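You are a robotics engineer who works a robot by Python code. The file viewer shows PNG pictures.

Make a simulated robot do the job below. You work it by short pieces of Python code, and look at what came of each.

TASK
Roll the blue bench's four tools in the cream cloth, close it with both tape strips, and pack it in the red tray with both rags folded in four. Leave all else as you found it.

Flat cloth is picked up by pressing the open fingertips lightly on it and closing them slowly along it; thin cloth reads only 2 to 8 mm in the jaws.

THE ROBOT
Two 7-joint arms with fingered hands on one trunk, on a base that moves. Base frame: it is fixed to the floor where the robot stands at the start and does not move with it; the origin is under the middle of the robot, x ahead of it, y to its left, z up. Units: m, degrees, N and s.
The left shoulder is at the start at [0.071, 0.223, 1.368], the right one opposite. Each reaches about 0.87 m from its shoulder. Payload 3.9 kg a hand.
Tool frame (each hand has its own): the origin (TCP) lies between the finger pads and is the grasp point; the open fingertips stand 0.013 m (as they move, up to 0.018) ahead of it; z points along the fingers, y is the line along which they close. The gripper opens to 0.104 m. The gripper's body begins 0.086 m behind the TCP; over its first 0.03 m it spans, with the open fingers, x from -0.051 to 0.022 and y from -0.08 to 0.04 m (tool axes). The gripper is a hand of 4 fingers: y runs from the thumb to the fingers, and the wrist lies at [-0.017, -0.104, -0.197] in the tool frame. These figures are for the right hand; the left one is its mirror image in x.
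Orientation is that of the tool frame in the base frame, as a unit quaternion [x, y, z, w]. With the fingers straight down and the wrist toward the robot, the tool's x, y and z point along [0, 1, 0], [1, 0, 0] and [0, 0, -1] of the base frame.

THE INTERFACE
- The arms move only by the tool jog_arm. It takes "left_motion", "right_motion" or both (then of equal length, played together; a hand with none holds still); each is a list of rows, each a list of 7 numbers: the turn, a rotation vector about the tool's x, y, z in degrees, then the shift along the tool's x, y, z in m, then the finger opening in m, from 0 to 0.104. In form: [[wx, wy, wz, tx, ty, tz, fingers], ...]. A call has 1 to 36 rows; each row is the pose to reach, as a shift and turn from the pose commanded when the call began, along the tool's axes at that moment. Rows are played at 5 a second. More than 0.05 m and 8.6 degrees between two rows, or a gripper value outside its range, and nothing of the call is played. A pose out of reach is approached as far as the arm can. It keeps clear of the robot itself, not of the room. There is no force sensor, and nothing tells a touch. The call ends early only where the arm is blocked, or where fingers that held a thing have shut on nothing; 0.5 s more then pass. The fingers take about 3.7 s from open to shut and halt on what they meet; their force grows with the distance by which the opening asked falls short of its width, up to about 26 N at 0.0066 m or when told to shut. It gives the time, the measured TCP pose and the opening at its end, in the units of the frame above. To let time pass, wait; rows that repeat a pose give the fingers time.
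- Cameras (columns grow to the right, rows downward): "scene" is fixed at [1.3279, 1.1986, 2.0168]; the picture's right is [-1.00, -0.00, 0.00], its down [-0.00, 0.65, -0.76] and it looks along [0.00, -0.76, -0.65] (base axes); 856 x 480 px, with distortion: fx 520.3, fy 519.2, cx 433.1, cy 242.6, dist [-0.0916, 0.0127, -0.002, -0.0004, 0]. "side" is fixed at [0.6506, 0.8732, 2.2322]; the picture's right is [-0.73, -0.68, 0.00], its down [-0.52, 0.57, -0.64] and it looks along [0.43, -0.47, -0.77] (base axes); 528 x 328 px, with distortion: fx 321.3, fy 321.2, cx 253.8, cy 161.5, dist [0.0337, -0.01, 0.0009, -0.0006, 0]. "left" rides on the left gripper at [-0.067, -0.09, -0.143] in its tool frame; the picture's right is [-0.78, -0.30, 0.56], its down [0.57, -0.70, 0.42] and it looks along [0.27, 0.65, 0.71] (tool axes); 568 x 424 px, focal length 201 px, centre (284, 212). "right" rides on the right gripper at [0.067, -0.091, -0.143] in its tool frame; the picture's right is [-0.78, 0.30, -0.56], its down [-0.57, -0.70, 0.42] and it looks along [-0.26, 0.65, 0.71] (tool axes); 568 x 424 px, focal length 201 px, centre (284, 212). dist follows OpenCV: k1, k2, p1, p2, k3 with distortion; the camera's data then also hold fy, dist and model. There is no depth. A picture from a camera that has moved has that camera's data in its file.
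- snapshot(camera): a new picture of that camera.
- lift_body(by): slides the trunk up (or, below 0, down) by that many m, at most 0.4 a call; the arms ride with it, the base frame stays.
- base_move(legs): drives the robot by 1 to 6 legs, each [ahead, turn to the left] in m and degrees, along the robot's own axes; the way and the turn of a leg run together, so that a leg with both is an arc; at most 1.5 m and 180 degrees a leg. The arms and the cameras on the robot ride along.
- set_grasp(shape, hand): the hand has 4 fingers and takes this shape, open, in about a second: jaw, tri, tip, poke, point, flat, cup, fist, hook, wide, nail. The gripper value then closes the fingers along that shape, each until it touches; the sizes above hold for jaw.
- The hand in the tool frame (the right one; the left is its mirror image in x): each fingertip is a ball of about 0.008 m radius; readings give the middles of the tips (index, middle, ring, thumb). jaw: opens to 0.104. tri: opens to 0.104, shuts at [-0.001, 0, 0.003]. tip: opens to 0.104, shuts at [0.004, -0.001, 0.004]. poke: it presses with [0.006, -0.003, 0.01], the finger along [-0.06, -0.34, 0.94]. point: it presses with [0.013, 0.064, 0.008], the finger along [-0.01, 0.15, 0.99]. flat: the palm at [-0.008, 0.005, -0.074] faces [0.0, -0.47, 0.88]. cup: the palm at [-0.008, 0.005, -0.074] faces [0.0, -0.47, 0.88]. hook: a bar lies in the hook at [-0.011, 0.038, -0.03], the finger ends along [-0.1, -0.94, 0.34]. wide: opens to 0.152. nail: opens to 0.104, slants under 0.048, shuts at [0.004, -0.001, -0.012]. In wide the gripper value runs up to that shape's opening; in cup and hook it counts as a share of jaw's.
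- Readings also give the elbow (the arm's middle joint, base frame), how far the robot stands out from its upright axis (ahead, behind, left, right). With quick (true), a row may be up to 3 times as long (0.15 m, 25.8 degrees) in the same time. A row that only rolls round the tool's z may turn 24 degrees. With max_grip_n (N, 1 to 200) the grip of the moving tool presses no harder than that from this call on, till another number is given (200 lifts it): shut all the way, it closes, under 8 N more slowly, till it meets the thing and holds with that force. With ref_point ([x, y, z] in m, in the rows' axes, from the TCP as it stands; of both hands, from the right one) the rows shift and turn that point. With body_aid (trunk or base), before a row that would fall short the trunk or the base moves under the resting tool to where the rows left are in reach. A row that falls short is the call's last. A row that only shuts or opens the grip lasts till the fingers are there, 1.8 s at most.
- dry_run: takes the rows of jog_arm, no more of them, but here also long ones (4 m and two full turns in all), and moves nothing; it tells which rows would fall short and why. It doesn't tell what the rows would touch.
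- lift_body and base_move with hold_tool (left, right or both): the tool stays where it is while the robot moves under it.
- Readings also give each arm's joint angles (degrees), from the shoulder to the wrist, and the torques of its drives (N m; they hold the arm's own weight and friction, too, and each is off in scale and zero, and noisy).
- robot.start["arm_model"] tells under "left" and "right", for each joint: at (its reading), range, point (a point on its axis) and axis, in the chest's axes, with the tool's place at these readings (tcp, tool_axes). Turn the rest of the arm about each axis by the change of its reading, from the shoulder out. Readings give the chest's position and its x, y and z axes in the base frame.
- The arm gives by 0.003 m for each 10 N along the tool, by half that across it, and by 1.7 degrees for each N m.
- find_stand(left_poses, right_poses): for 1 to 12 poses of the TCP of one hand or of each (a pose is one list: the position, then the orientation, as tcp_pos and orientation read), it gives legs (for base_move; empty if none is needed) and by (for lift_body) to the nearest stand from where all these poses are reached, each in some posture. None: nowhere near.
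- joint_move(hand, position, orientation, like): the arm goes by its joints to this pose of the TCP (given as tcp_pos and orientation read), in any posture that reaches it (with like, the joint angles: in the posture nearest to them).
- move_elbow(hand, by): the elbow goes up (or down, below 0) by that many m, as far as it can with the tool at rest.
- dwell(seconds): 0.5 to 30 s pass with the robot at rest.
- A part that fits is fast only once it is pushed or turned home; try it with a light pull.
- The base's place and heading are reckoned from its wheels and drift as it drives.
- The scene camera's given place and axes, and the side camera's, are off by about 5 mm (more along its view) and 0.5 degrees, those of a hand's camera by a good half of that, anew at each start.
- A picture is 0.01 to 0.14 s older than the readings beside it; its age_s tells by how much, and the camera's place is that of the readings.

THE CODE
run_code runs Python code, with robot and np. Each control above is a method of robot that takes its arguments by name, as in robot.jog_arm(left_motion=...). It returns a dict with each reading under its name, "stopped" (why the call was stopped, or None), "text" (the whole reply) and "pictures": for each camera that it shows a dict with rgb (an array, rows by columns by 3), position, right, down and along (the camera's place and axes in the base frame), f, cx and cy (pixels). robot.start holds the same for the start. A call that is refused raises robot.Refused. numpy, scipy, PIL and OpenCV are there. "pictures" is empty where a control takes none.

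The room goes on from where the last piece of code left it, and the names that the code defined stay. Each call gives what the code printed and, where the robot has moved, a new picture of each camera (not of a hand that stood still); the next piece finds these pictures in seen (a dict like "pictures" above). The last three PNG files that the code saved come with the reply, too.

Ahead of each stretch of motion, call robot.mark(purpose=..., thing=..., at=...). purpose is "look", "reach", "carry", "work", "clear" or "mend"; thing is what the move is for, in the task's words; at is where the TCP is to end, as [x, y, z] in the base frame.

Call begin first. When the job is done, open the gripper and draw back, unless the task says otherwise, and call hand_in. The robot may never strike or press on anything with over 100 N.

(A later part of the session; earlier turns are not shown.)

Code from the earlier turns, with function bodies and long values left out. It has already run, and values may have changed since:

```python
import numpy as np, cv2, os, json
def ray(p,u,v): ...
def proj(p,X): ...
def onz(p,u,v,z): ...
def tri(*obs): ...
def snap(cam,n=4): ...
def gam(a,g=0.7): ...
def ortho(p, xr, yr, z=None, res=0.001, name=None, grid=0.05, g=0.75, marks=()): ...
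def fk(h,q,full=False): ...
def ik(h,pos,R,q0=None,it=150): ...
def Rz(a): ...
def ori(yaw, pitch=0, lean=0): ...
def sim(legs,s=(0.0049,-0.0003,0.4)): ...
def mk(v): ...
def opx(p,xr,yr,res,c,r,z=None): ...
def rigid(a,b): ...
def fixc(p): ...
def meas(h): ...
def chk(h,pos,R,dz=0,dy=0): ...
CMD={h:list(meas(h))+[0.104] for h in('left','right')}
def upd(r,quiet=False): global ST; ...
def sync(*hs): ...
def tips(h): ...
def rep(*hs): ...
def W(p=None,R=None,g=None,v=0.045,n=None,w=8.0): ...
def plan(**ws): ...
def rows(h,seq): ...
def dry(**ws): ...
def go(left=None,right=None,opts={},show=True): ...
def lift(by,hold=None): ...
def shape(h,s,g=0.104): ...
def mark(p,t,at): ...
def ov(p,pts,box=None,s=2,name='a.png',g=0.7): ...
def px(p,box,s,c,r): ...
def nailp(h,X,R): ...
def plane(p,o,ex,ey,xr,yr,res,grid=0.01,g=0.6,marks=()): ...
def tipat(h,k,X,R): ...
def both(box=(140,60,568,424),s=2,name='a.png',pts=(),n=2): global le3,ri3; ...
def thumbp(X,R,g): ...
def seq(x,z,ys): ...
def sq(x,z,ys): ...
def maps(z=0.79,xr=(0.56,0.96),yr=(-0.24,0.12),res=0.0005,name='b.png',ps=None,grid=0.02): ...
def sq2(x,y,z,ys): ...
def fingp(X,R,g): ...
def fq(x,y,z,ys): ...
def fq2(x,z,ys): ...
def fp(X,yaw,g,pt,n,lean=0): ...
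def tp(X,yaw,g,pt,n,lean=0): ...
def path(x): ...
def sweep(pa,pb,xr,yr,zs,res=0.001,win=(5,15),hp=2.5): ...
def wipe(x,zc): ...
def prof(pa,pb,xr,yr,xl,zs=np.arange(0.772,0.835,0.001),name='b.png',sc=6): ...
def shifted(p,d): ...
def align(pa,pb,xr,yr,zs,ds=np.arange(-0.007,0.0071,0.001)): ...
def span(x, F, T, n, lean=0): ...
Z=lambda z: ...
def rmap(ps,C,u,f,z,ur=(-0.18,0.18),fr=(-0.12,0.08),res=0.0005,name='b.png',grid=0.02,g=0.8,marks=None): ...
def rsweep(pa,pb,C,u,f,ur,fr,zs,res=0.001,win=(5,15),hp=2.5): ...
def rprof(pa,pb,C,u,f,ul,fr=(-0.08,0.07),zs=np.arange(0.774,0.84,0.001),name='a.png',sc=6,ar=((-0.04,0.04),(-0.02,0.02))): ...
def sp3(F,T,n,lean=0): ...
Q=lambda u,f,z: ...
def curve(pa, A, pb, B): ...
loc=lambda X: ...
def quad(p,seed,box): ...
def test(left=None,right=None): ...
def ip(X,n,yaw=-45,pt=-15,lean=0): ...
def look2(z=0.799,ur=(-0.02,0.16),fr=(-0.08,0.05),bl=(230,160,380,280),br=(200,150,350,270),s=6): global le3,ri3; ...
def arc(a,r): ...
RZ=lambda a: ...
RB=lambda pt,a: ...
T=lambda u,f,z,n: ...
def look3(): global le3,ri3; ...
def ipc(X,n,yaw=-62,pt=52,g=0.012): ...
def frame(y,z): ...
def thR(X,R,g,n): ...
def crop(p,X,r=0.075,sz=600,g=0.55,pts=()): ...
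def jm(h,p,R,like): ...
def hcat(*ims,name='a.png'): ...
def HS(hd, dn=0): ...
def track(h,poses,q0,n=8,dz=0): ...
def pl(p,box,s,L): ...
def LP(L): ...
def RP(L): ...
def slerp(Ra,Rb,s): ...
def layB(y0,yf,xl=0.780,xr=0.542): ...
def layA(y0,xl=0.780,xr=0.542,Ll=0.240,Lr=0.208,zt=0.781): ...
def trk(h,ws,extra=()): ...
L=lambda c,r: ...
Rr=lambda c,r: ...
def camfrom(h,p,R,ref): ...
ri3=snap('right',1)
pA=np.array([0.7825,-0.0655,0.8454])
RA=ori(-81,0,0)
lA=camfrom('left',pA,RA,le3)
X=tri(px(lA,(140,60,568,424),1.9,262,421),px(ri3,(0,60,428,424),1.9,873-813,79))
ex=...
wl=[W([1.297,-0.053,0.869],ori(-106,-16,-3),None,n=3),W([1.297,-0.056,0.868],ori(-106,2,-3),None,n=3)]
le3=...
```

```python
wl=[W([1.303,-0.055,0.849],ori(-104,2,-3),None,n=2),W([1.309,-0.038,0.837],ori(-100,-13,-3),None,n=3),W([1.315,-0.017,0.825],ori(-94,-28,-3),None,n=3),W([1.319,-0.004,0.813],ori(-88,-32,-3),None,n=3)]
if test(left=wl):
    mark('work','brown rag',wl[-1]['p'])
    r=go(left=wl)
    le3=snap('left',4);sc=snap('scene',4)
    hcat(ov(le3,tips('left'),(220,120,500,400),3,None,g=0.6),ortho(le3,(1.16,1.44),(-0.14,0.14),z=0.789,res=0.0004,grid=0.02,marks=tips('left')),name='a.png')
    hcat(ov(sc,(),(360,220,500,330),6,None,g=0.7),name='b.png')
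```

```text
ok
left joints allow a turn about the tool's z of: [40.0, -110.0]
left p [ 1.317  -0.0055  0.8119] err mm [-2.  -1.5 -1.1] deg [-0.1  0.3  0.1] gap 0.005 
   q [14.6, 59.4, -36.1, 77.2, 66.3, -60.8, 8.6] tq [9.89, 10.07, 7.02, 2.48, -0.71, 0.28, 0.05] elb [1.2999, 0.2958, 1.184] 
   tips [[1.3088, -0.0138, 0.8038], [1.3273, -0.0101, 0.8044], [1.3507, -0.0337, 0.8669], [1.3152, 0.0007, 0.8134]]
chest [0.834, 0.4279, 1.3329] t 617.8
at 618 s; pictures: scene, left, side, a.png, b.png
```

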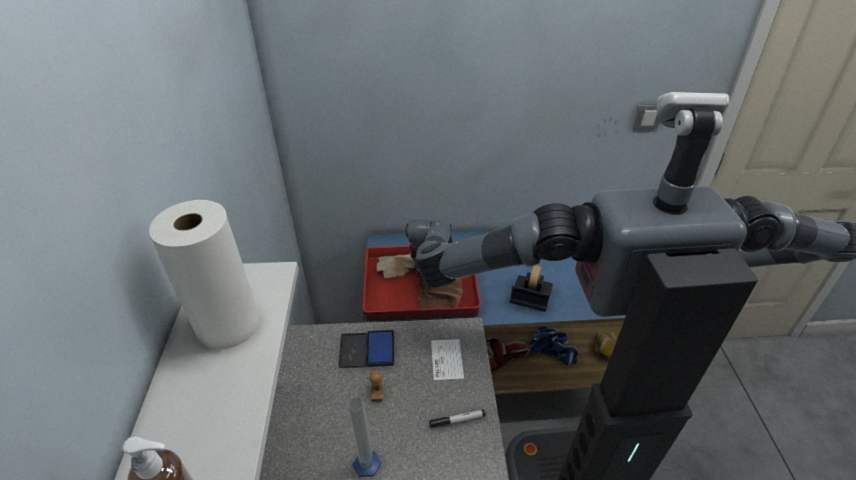

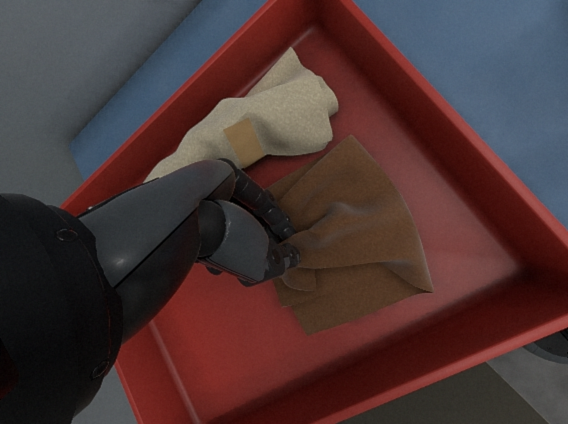

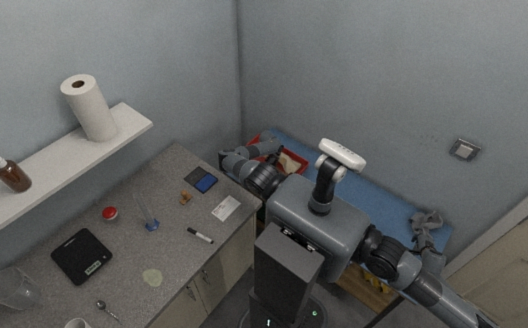

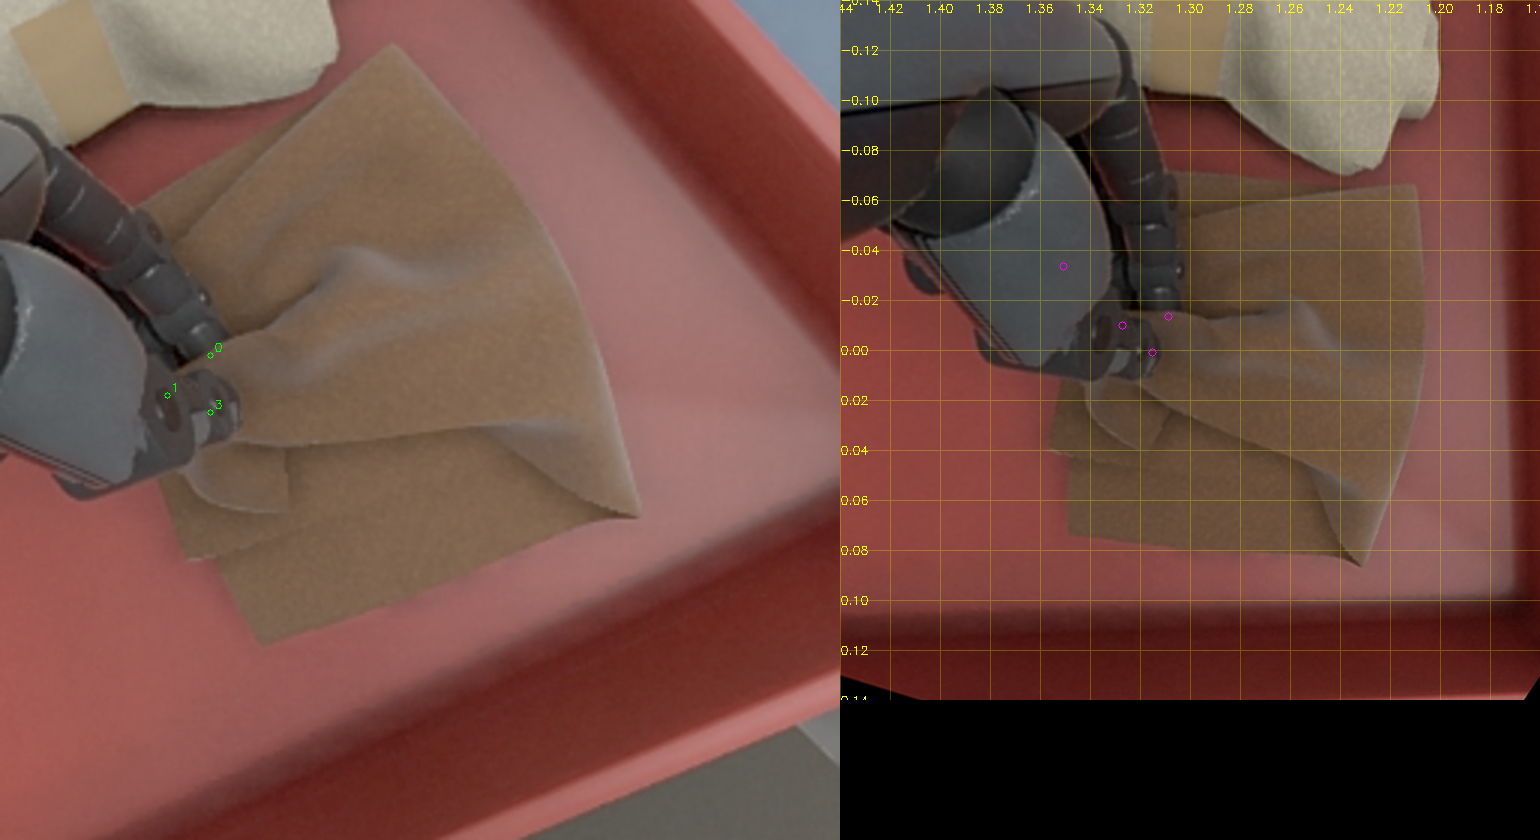

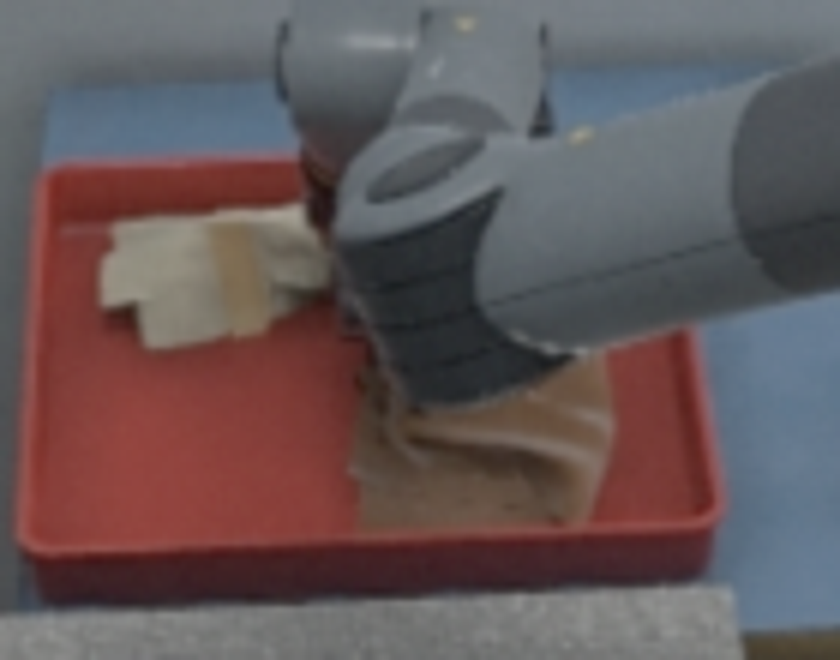

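```python
R0=ori(-88,-25,-3);p0=np.array([1.319,-0.002,0.809])
yv=R0[:,1]
wl=[W(p0,R0,None,n=2),W(p0-yv*0.012,R0,0.03,n=4)]
wl2=[W(p0-yv*0.012+[0.004,0.008,0.025],ori(-88,-20,0),0.035,n=2),W([1.325,0.03,0.875],ori(-88,-10,5),0.035,n=3)]
mark('clear','brown rag',wl2[-1]['p'])
r=go(left=wl,show=False);r=go(left=wl2)
le3=snap('left',4);sc=snap('scene',4)
hcat(ov(le3,tips('left'),(220,120,500,400),3,None,g=0.6),ortho(le3,(1.16,1.44),(-0.14,0.14),z=0.791,res=0.0004,grid=0.02,marks=tips('left')),name='a.png')
hcat(ov(sc,(),(360,220,500,330),6,None,g=0.7),name='b.png')
```

```text
left joints allow a turn about the tool's z of: [60.0, -130.0]
left joints allow a turn about the tool's z of: [190.0, -200.0]
left p [1.323  0.0292 0.8739] err mm [-2.  -0.8 -1.1] deg [-0.3  0.1  0.1] gap 0.0342 
   q [-16.8, 74.7, -21.5, 107.9, 39.5, -38.0, 34.0] tq [5.29, 10.0, 7.81, 2.88, -0.77, 0.48, 0.02] elb [1.3349, 0.41, 1.247] 
   tips [[1.3152, 0.0047, 0.8649], [1.3349, 0.005, 0.8667], [1.348, 0.0276, 0.9311], [1.3224, 0.0552, 0.8746]]
chest [0.8339, 0.4287, 1.3336] t 621.1
at 621 s; pictures: scene, left, side, a.png, b.png
```

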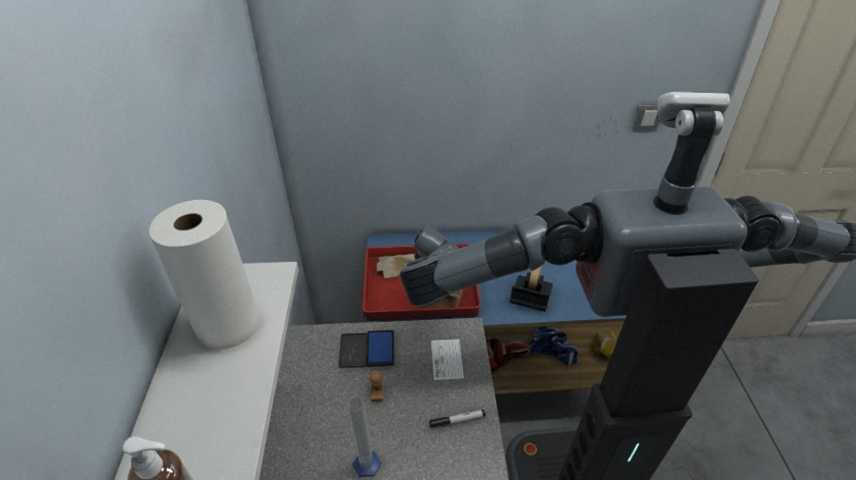

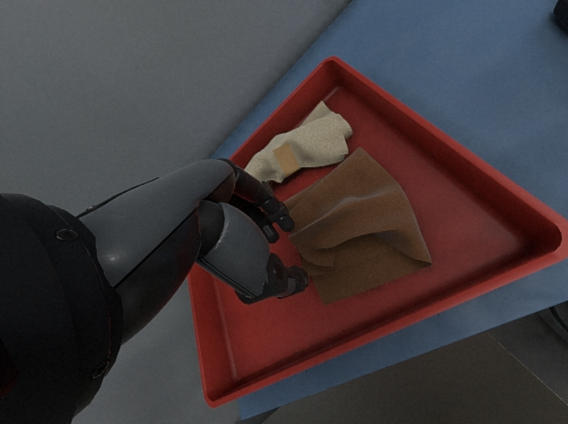

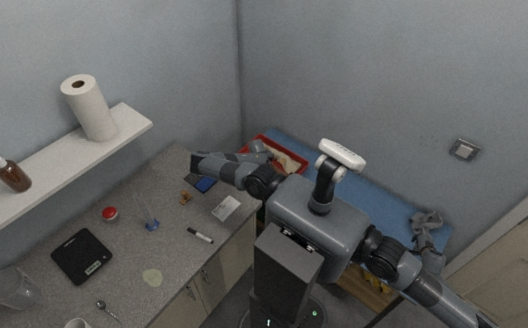

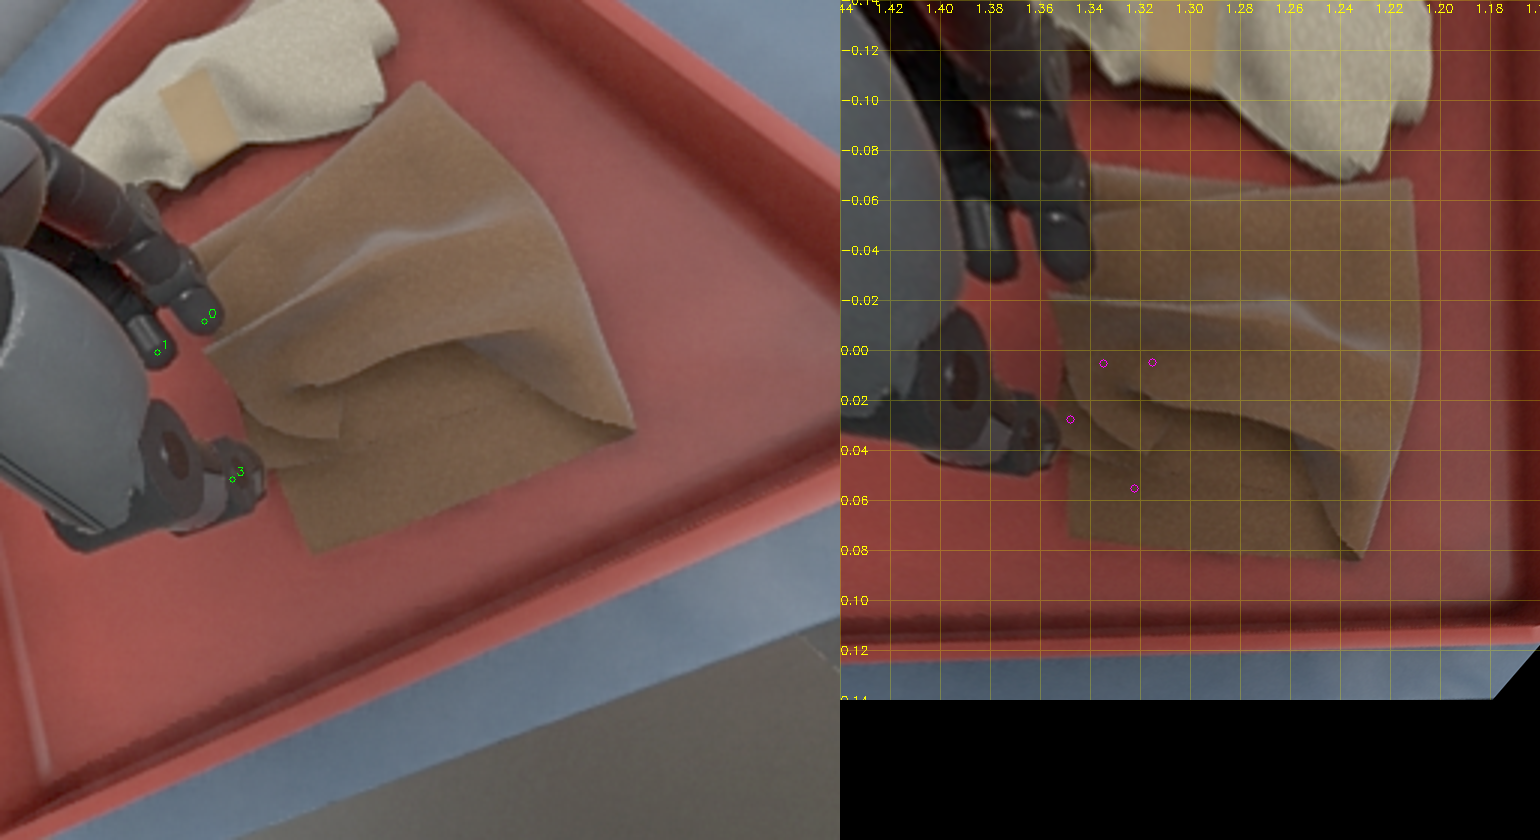

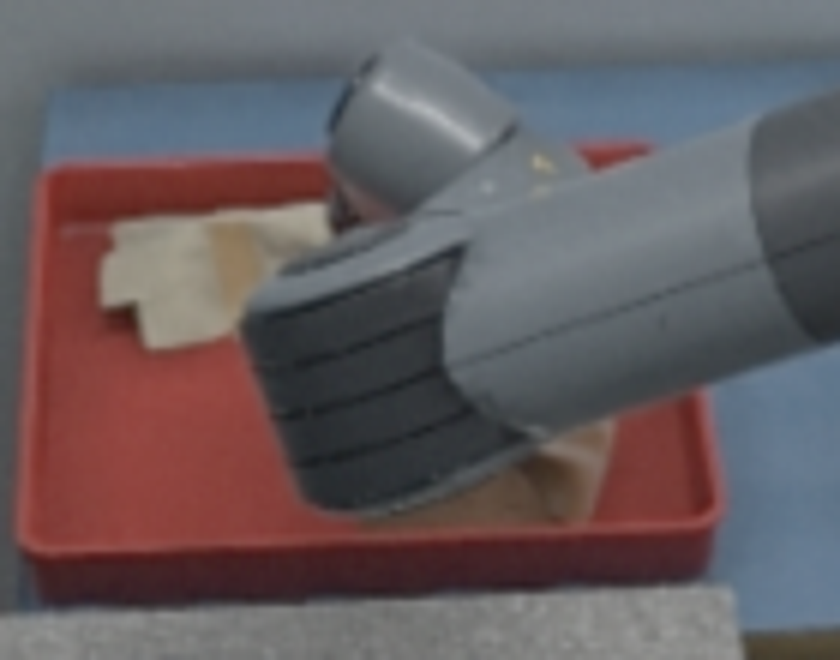

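```python
def span(F,T,z,lean=0,pit=0,n=None):
    F=np.array(F,float);T=np.array(T,float);d=F-T;L=np.linalg.norm(d);m=(F+T)/2
    return W([m[0],m[1],z],ori(np.degrees(np.arctan2(d[1],d[0])),pit,lean),min(0.104,L-0.016),n=n)
F0=[1.326,-0.042];T0=[1.326,0.029]
wl=[span(F0,T0,0.83,n=3),span(F0,T0,0.808,n=2),span(F0,T0,0.799,n=2)]
mark('mend','brown rag',wl[-1]['p'])
r=go(left=wl)
le3=snap('left',4)
hcat(ov(le3,tips('left'),(220,150,460,380),3.6,None,g=0.6),ortho(le3,(1.16,1.44),(-0.14,0.14),z=0.790,res=0.0004,grid=0.02,marks=tips('left')),name='a.png')
```

```text
left joints allow a turn about the tool's z of: [10.0, -180.0]
left p [ 1.324  -0.0082  0.7981] err mm [-2.  -1.7 -0.9] deg [-0.3 -0.1 -0. ] gap 0.0551 
   q [-8.8, 61.2, -28.7, 89.2, 38.7, -20.4, 23.9] tq [3.79, 8.81, 6.26, 2.8, -0.53, 0.24, 0.05] elb [1.306, 0.3929, 1.1809] 
   tips [[1.3138, -0.043, 0.794], [1.335, -0.0448, 0.7937], [1.3536, -0.0012, 0.8526], [1.324, 0.0284, 0.7948]]
chest [0.8337, 0.4285, 1.3337] t 623.5
at 624 s; pictures: scene, left, side, a.png
```

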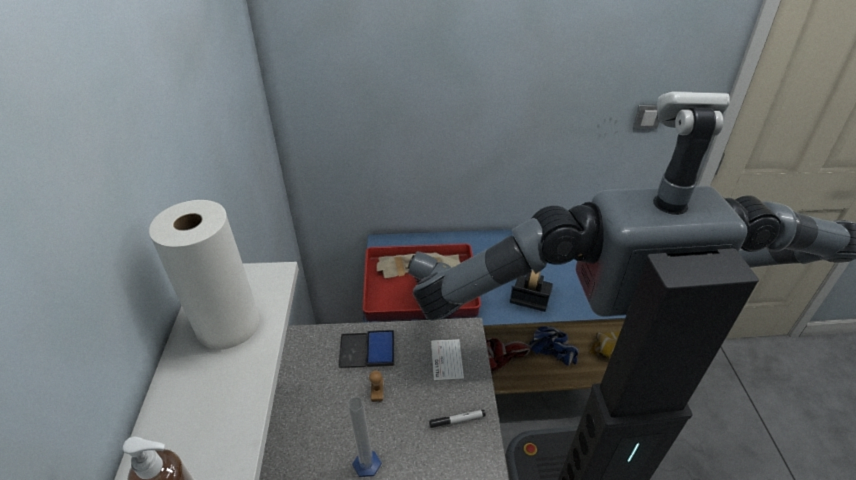

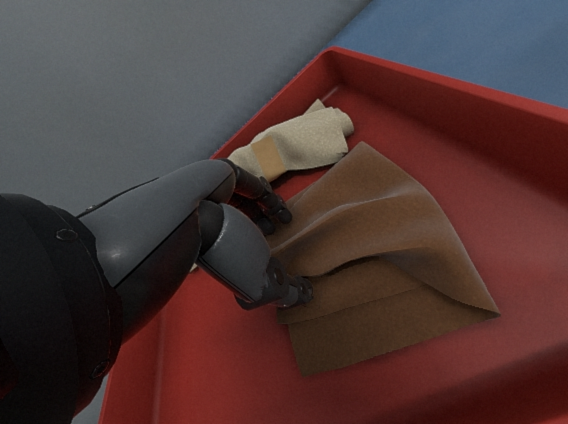

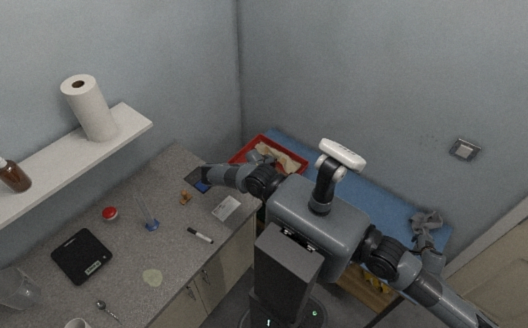

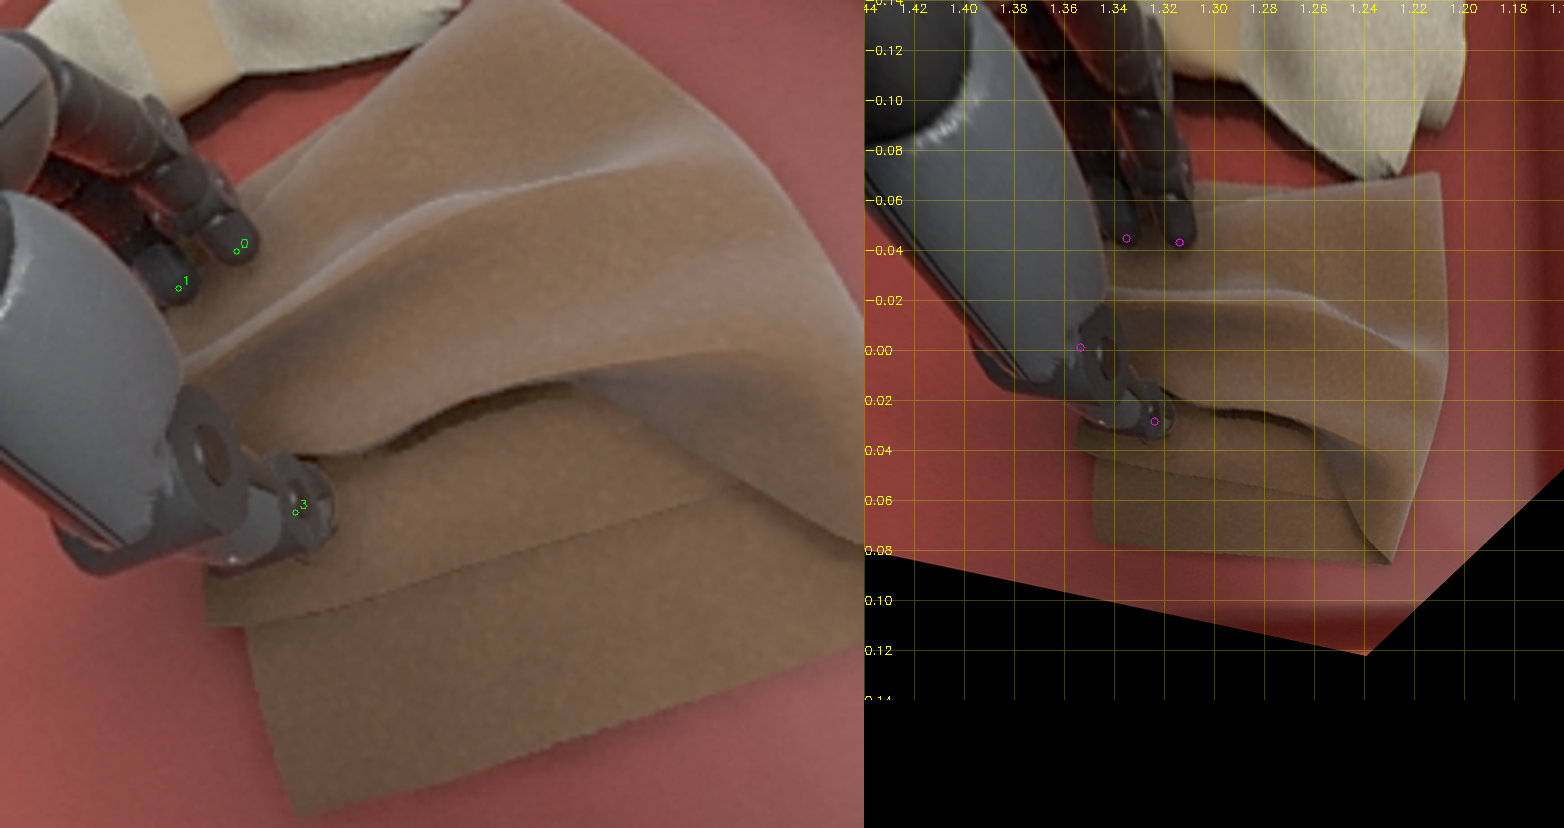

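```python
r=go(left=[span(F0,T0,0.7945,n=2)])
e=(meas('left')[0]-CMD['left'][0])[2]
z=0.7945 if e>0.0 else 0.792
if z<0.794: r=go(left=[span(F0,T0,z,n=2)])
T1=np.array([1.338,0.052])
mark('work','brown rag',span(F0,T1,z)['p'])
r=go(left=[span(F0,np.array(T0)+(T1-T0)*s,z,n=1) for s in np.linspace(0,1,6)[1:]]+[W(n=1)])
le3=snap('left',4)
hcat(ov(le3,tips('left'),(220,150,460,380),3.6,None,g=0.6),ortho(le3,(1.16,1.44),(-0.14,0.14),z=0.790,res=0.0004,grid=0.02,marks=tips('left')),name='a.png')
```

```text
left joints allow a turn about the tool's z of: [10.0, -180.0]
left p [ 1.3237 -0.0089  0.7972] err mm [-2.3 -2.4  2.7] deg [-0.5 -0.2 -0. ] gap 0.0558 
   q [-8.5, 60.8, -28.9, 88.7, 38.6, -20.2, 23.7] tq [3.28, 7.9, 3.94, 2.18, -0.18, -0.27, 0.01] elb [1.3049, 0.391, 1.1792] 
   tips [[1.3135, -0.0437, 0.7931], [1.3342, -0.0433, 0.7952], [1.3532, -0.0018, 0.8518], [1.3234, 0.0281, 0.7939]]
chest [0.8328, 0.4292, 1.3338] t 624.3
left joints allow a turn about the tool's z of: [0.0, -190.0]
left p [1.3303 0.0048 0.7969] err mm [-1.7 -0.2  2.4] deg [-1.   0.2  0.1] gap 0.0796 
   q [-4.7, 69.6, -38.9, 88.8, 52.5, -11.3, 14.2] tq [4.54, 8.6, 4.98, 1.76, -0.32, 0.13, -0.02] elb [1.3251, 0.3771, 1.2141] 
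   tips [[1.3139, -0.0421, 0.7939], [1.3342, -0.0447, 0.7937], [1.3608, 0.0087, 0.8512], [1.3366, 0.0553, 0.7946]]
chest [0.8324, 0.4305, 1.3339] t 625.9
at 626 s; pictures: scene, left, side, a.png
```

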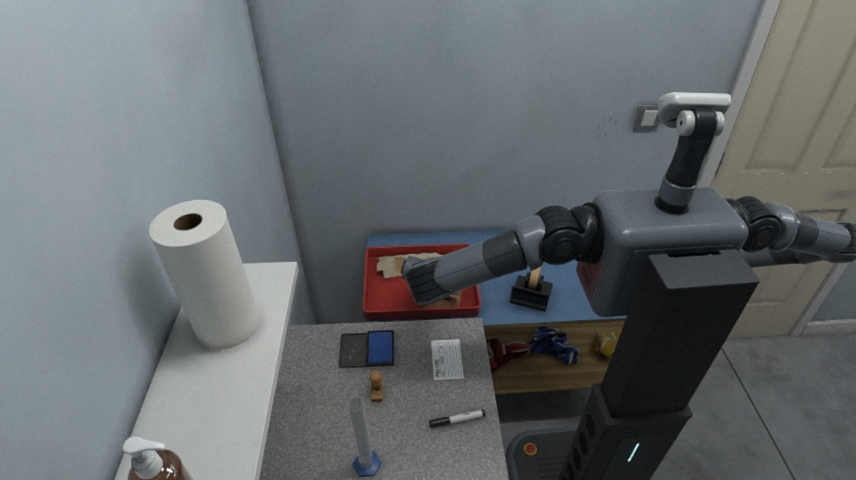

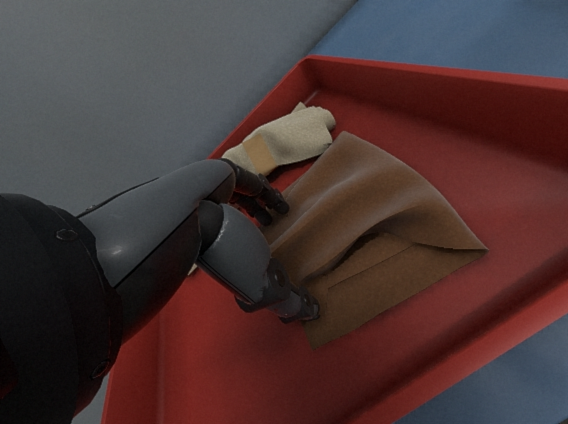

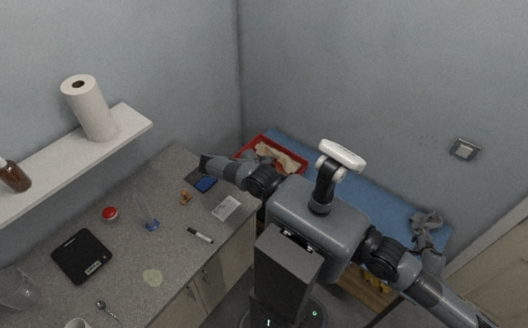

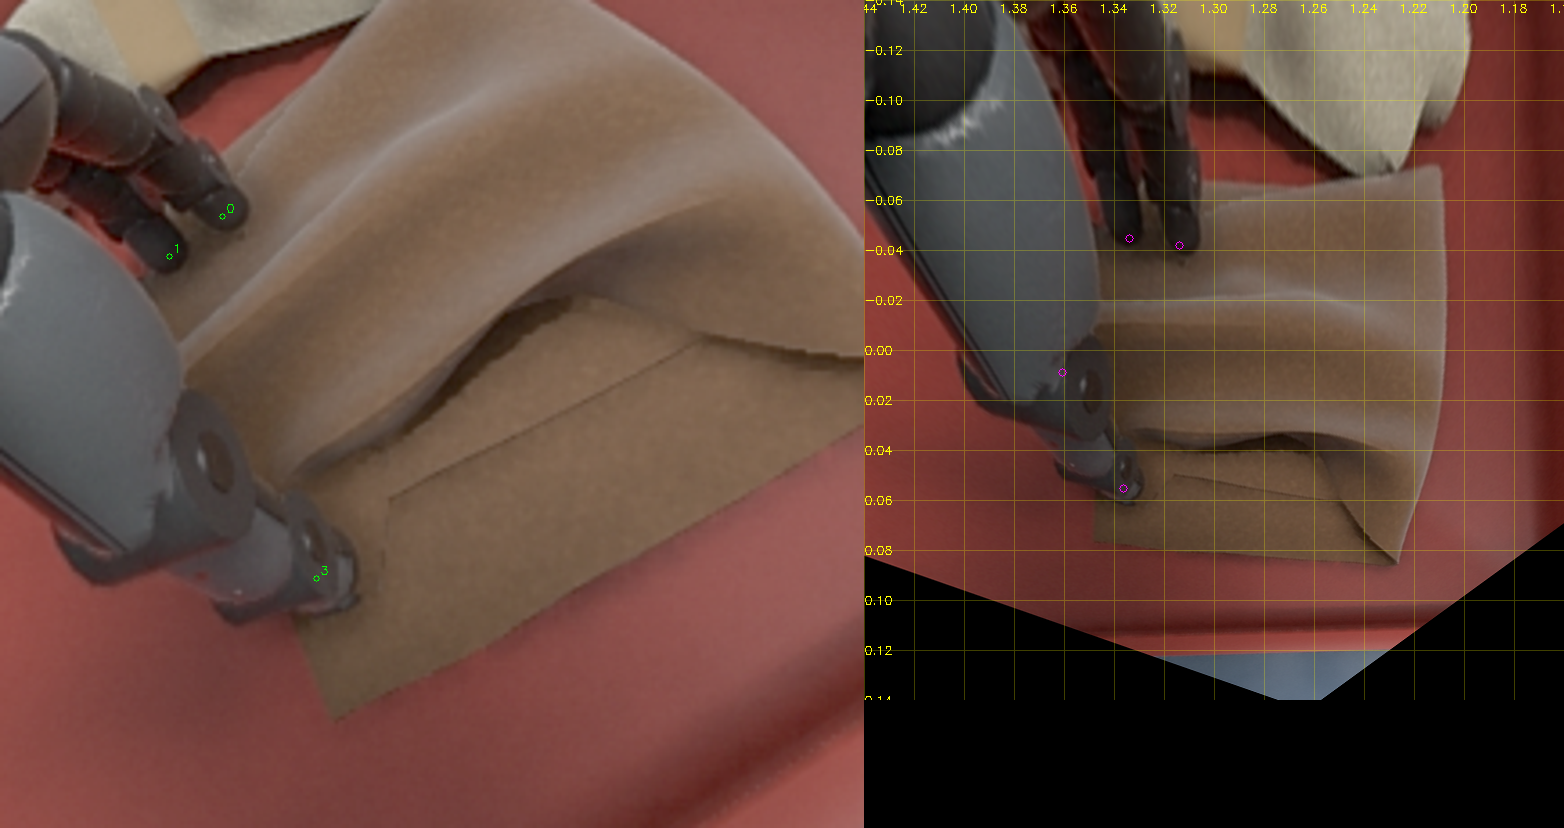

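```python
T2=np.array([1.355,0.073])
r=go(left=[span(F0,T1+(T2-T1)*s,z,n=1) for s in np.linspace(0,1,6)[1:]]+[W(n=1)])
le3=snap('left',4)
hcat(ov(le3,tips('left'),(220,110,500,380),3.1,None,g=0.6),ortho(le3,(1.16,1.44),(-0.14,0.14),z=0.790,res=0.0004,grid=0.02,marks=tips('left')),name='a.png')
```

```text
left joints allow a turn about the tool's z of: [0.0, 0.0]
left p [1.3384 0.0124 0.7958] err mm [-2.1 -3.1  1.3] deg [-1.4  0.2  0. ] gap 0.0979 
   q [14.7, 80.5, -68.1, 89.0, 77.2, 1.4, -0.7] tq [4.05, 10.72, 3.51, -0.05, -0.18, -0.55, -0.01] elb [1.3409, 0.328, 1.267] 
   tips [[1.313, -0.0412, 0.7944], [1.3327, -0.0538, 0.795], [1.369, 0.0129, 0.8502], [1.3531, 0.0714, 0.7941]]
chest [0.8332, 0.4293, 1.3338] t 627.9
at 628 s; pictures: scene, left, side, a.png
```

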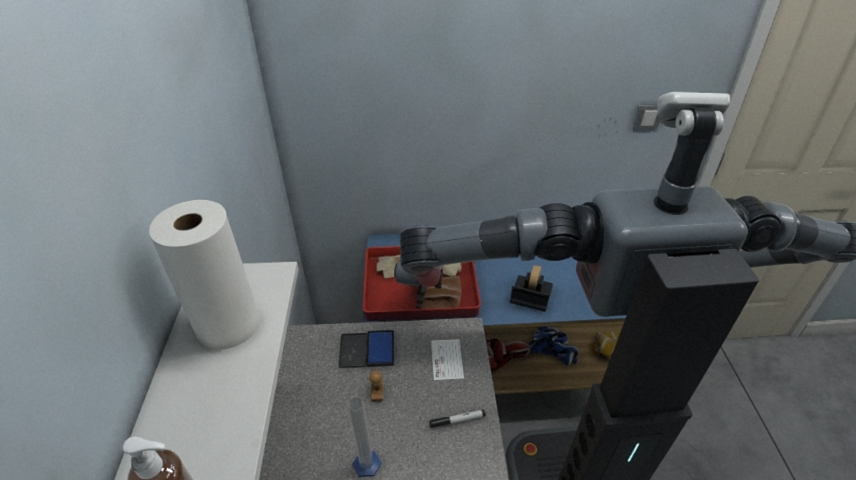

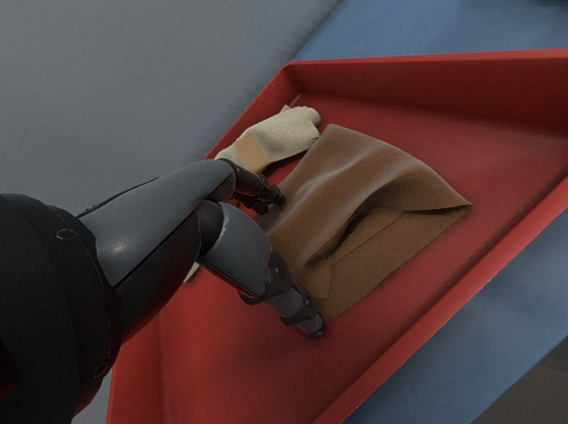

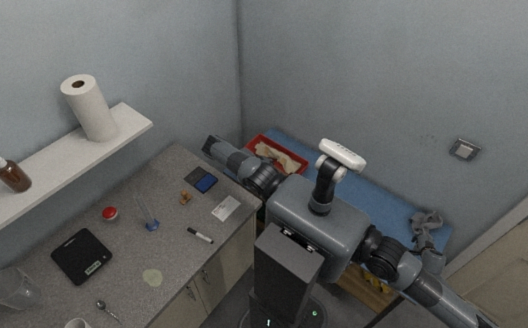

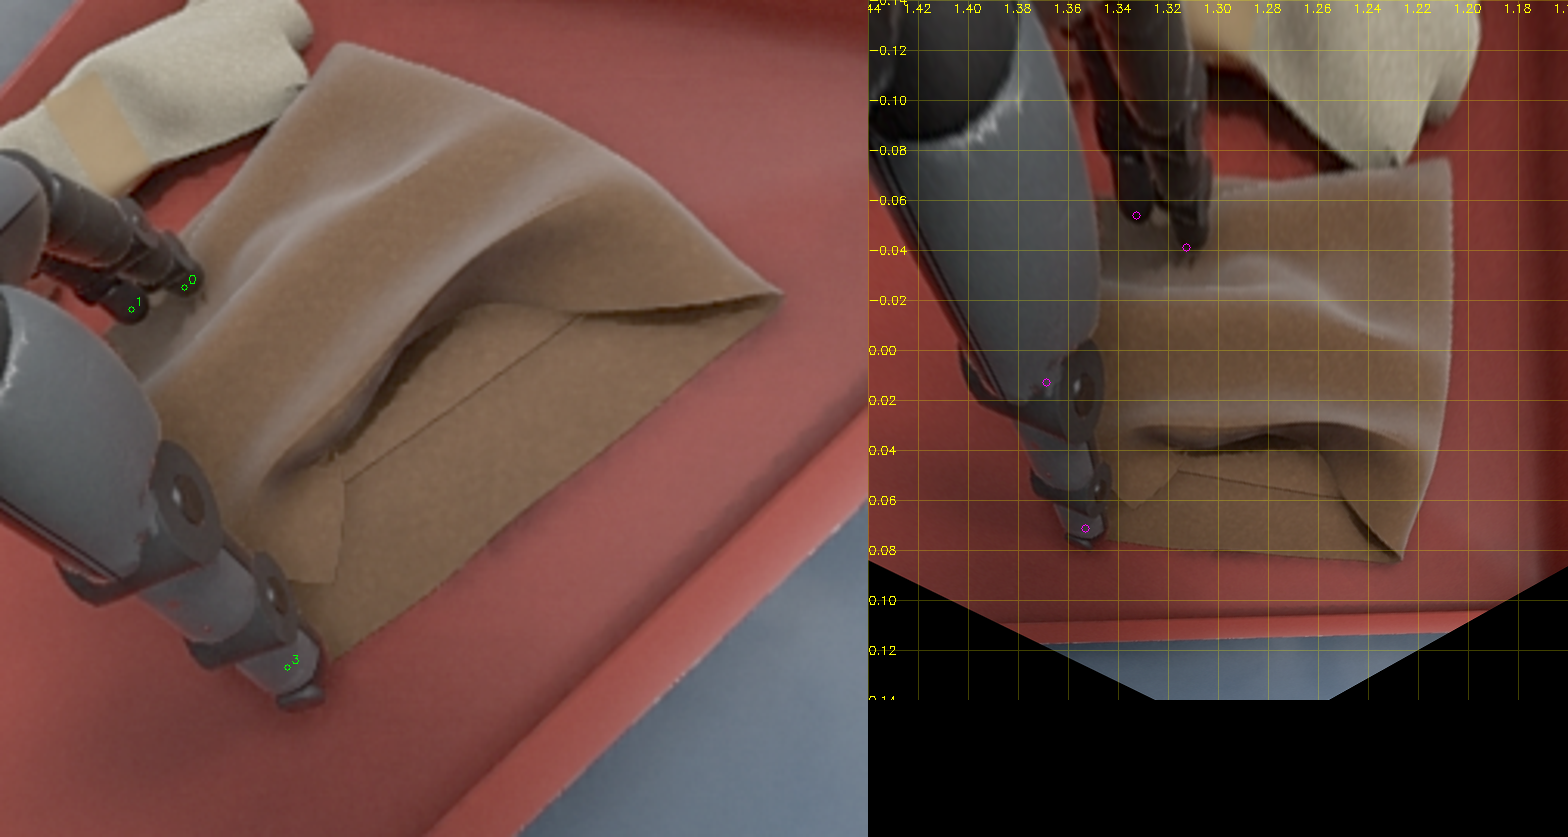

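```python
wl=[W([1.34,0.012,0.82],ori(-100,-6,2),0.095,n=2),W([1.32,-0.01,0.89],ori(-94,-10,6),0.07,n=4),W([1.24,-0.06,0.95],ori(-92,-2,6),0.05,n=4)]
trk('left',wl)
if test(left=wl):
    mark('clear','brown rag',wl[-1]['p'])
    r=go(left=wl)
    le3=snap('left',4);sc=snap('scene',4)
    hcat(ortho(le3,(1.14,1.56),(-0.22,0.14),z=0.790,res=0.0005,grid=0.02),ov(sc,(),(350,220,500,330),6,None,g=0.7),name='a.png')
    ri3=snap('right',6);hcat(crop(ri3,[0.52,-0.24,0.8],0.13,800)[0],crop(snap('side',8),[0.50,-0.26,0.8],0.13,800)[0],name='b.png')
```

```text
([15.0, 80.0, -69.0, 89.0, 77.0, 2.0, -1.0], np.float64(0.0), 2, [1.34, 0.33, 1.27])
([2.0, 78.0, -47.0, 93.0, 58.0, -17.0, 15.0], np.float64(0.0), 2, [1.34, 0.36, 1.26])
([-0.0, 83.0, -38.0, 105.0, 47.0, -34.0, 33.0], np.float64(0.0), 19, [1.34, 0.36, 1.28])
([2.0, 78.0, -33.0, 115.0, 33.0, -43.0, 46.0], np.float64(0.0), 35, [1.34, 0.35, 1.26])
ok
left joints allow a turn about the tool's z of: [200.0, -100.0]
left p [ 1.2378 -0.0609  0.9488] err mm [-2.2 -0.9 -1.2] deg [-0.4 -0.  -0.1] gap 0.0461 
   q [0.1, 76.6, -30.9, 115.5, 32.1, -44.3, 45.1] tq [7.25, 9.42, 8.44, 2.84, -0.87, 0.52, -0.03] elb [1.339, 0.3567, 1.2509] 
   tips [[1.2261, -0.0908, 0.9431], [1.2478, -0.0929, 0.9465], [1.2617, -0.0562, 1.0069], [1.2392, -0.0329, 0.9467]]
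chest [0.8335, 0.4281, 1.333] t 630.5
at 631 s; pictures: scene, left, side, a.png, b.png
```

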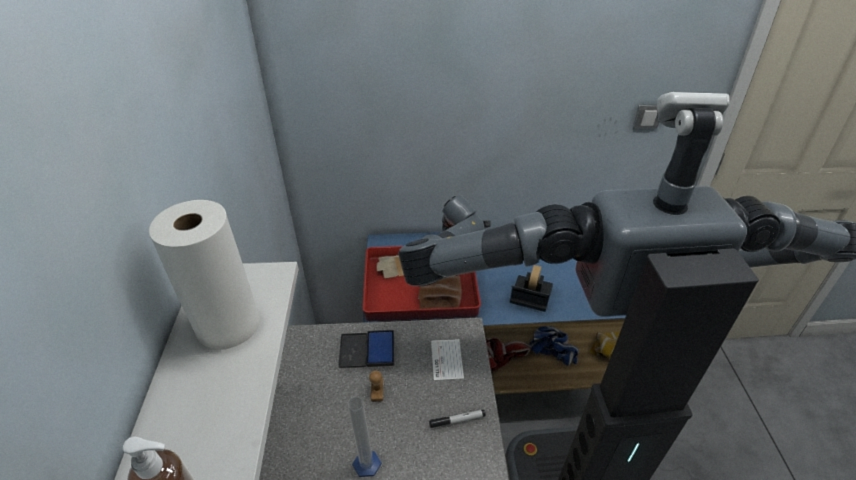

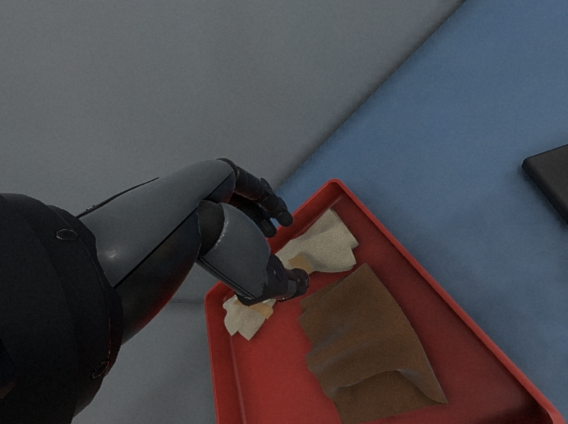

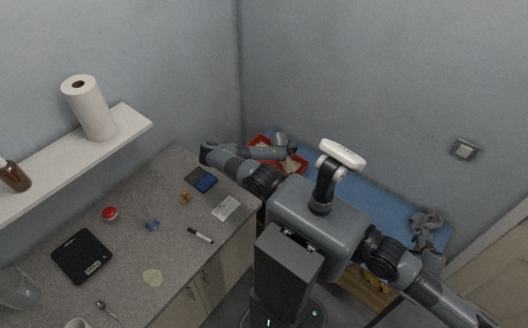

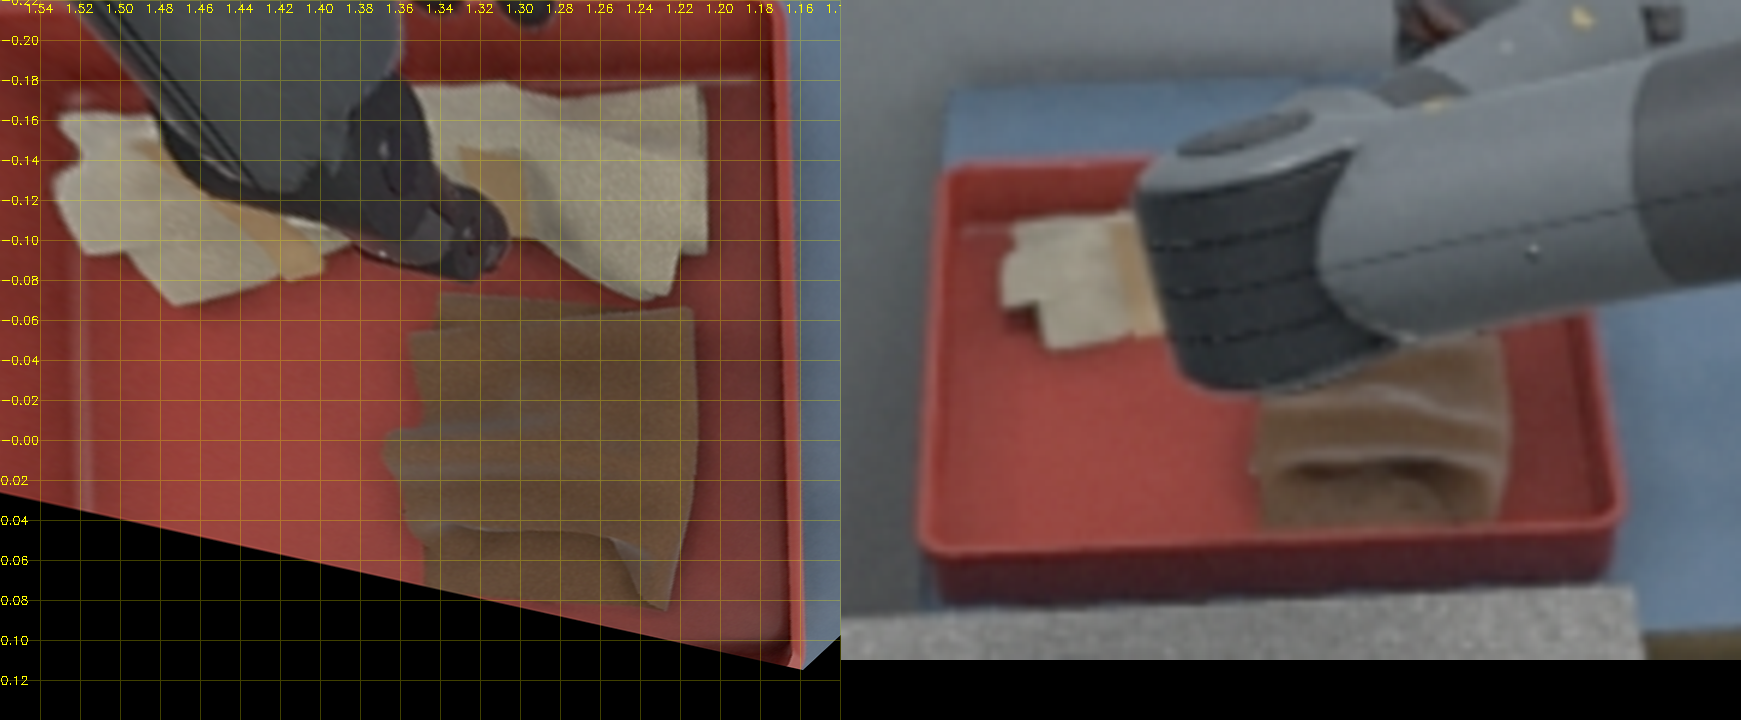

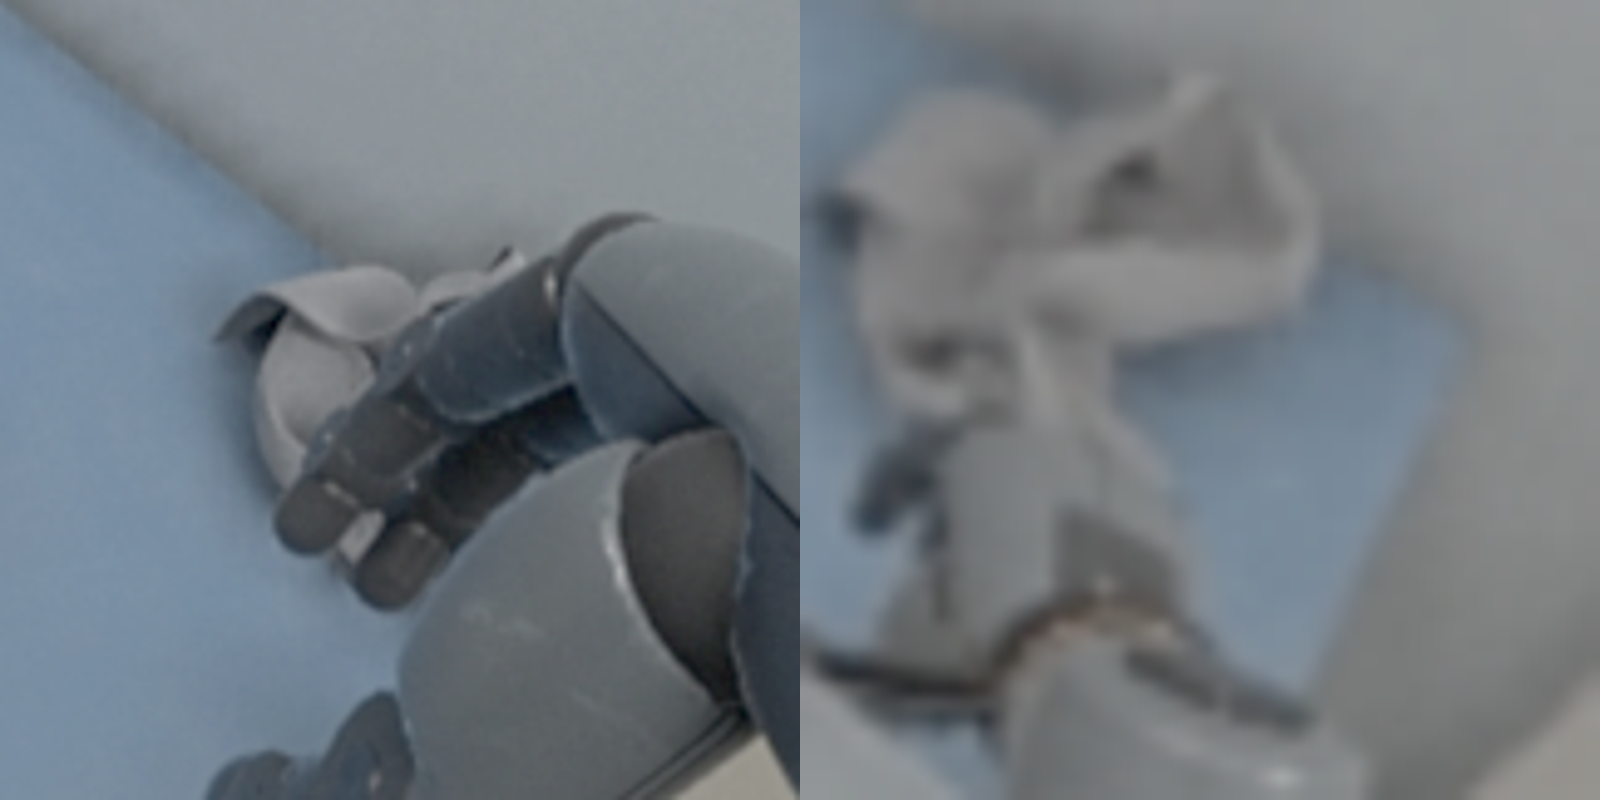

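```python
wl=[W([1.02,-0.13,0.97],ori(-98,3,-4),0.04,n=6),W([0.86,-0.16,0.945],ori(-106,5,-12),0.035,n=5),W([0.75,-0.17,0.91],ori(-112,8,-16),0.035,n=4)]
wr=[W([0.505,-0.08,0.90],ori(-80,8,5),0.035,n=6),W([0.48,-0.13,0.915],ori(-80,6,3),0.035,n=5),W([0.46,-0.175,0.92],ori(-80,5,0),0.035,n=4)]
trk('left',wl);trk('right',wr)
if test(left=wl,right=wr):
    mark('reach','grey rag',wr[-1]['p'])
    r=go(left=wl,right=wr)
    le3=snap('left',8);ri3=snap('right',8)
    ia,ba,sa=crop(le3,[0.52,-0.24,0.8],0.11,850,g=0.7);ib,bb,sb=crop(ri3,[0.52,-0.24,0.8],0.11,850,g=0.7)
    hcat(ia,ib,name='a.png')
```

```text
([0.0, 77.0, -31.0, 115.0, 32.0, -44.0, 45.0], np.float64(0.0), 44, [1.34, 0.36, 1.25])
([20.0, 51.0, -44.0, 113.0, 23.0, -57.0, 50.0], np.float64(0.0), 46, [1.27, 0.26, 1.16])
([31.0, 30.0, -53.0, 97.0, 21.0, -52.0, 50.0], np.float64(0.0), 52, [1.18, 0.2, 1.12])
([35.0, 15.0, -58.0, 79.0, 17.0, -41.0, 51.0], np.float64(0.0), 41, [1.1, 0.18, 1.11])
([-6.0, 79.0, -45.0, 106.0, -23.0, -13.0, 102.0], np.float64(0.0), 13, [0.33, 0.33, 1.26])
([6.0, 84.0, -55.0, 105.0, -14.0, -12.0, 100.0], np.float64(0.0), 12, [0.33, 0.3, 1.28])
([28.0, 85.0, -73.0, 99.0, 2.0, -11.0, 91.0], np.float64(0.0), 11, [0.34, 0.25, 1.3])
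([45.0, 82.0, -88.0, 92.0, 13.0, -10.0, 83.0], np.float64(0.0), 10, [0.35, 0.21, 1.31])
ok
left joints allow a turn about the tool's z of: [30.0, -60.0]|right joints allow a turn about the tool's z of: [180.0, -100.0]
left p [ 0.7491 -0.1716  0.9109] err mm [-0.9 -1.6  0.9] deg [-0.5 -0.1  0.3] gap 0.0364 
   q [35.5, 14.4, -58.2, 78.1, 16.0, -41.0, 51.4] tq [13.69, -2.61, 5.72, 6.24, -0.92, 0.82, -0.01] elb [1.097, 0.1792, 1.111] 
   tips [[0.7313, -0.1926, 0.9138], [0.7488, -0.1999, 0.9074], [0.7942, -0.1742, 0.9534], [0.7569, -0.1474, 0.9044]]
right p [ 0.4589 -0.1753  0.921 ] err mm [-1.1 -0.3  1. ] deg [-0.4 -0.2 -0. ] gap 0.0356 
   q [42.8, 82.3, -86.0, 92.0, 13.5, -9.8, 82.4] tq [12.22, 11.03, 7.89, -0.35, -0.3, 0.11, 0.05] elb [0.3519, 0.2181, 1.3101] 
   tips [[0.472, -0.2002, 0.9197], [0.4531, -0.2038, 0.9188], [0.4268, -0.1686, 0.9743], [0.4542, -0.1496, 0.9155]]
chest [0.8339, 0.4282, 1.3337] t 634.7
at 635 s; pictures: scene, right, left, side, a.png
```

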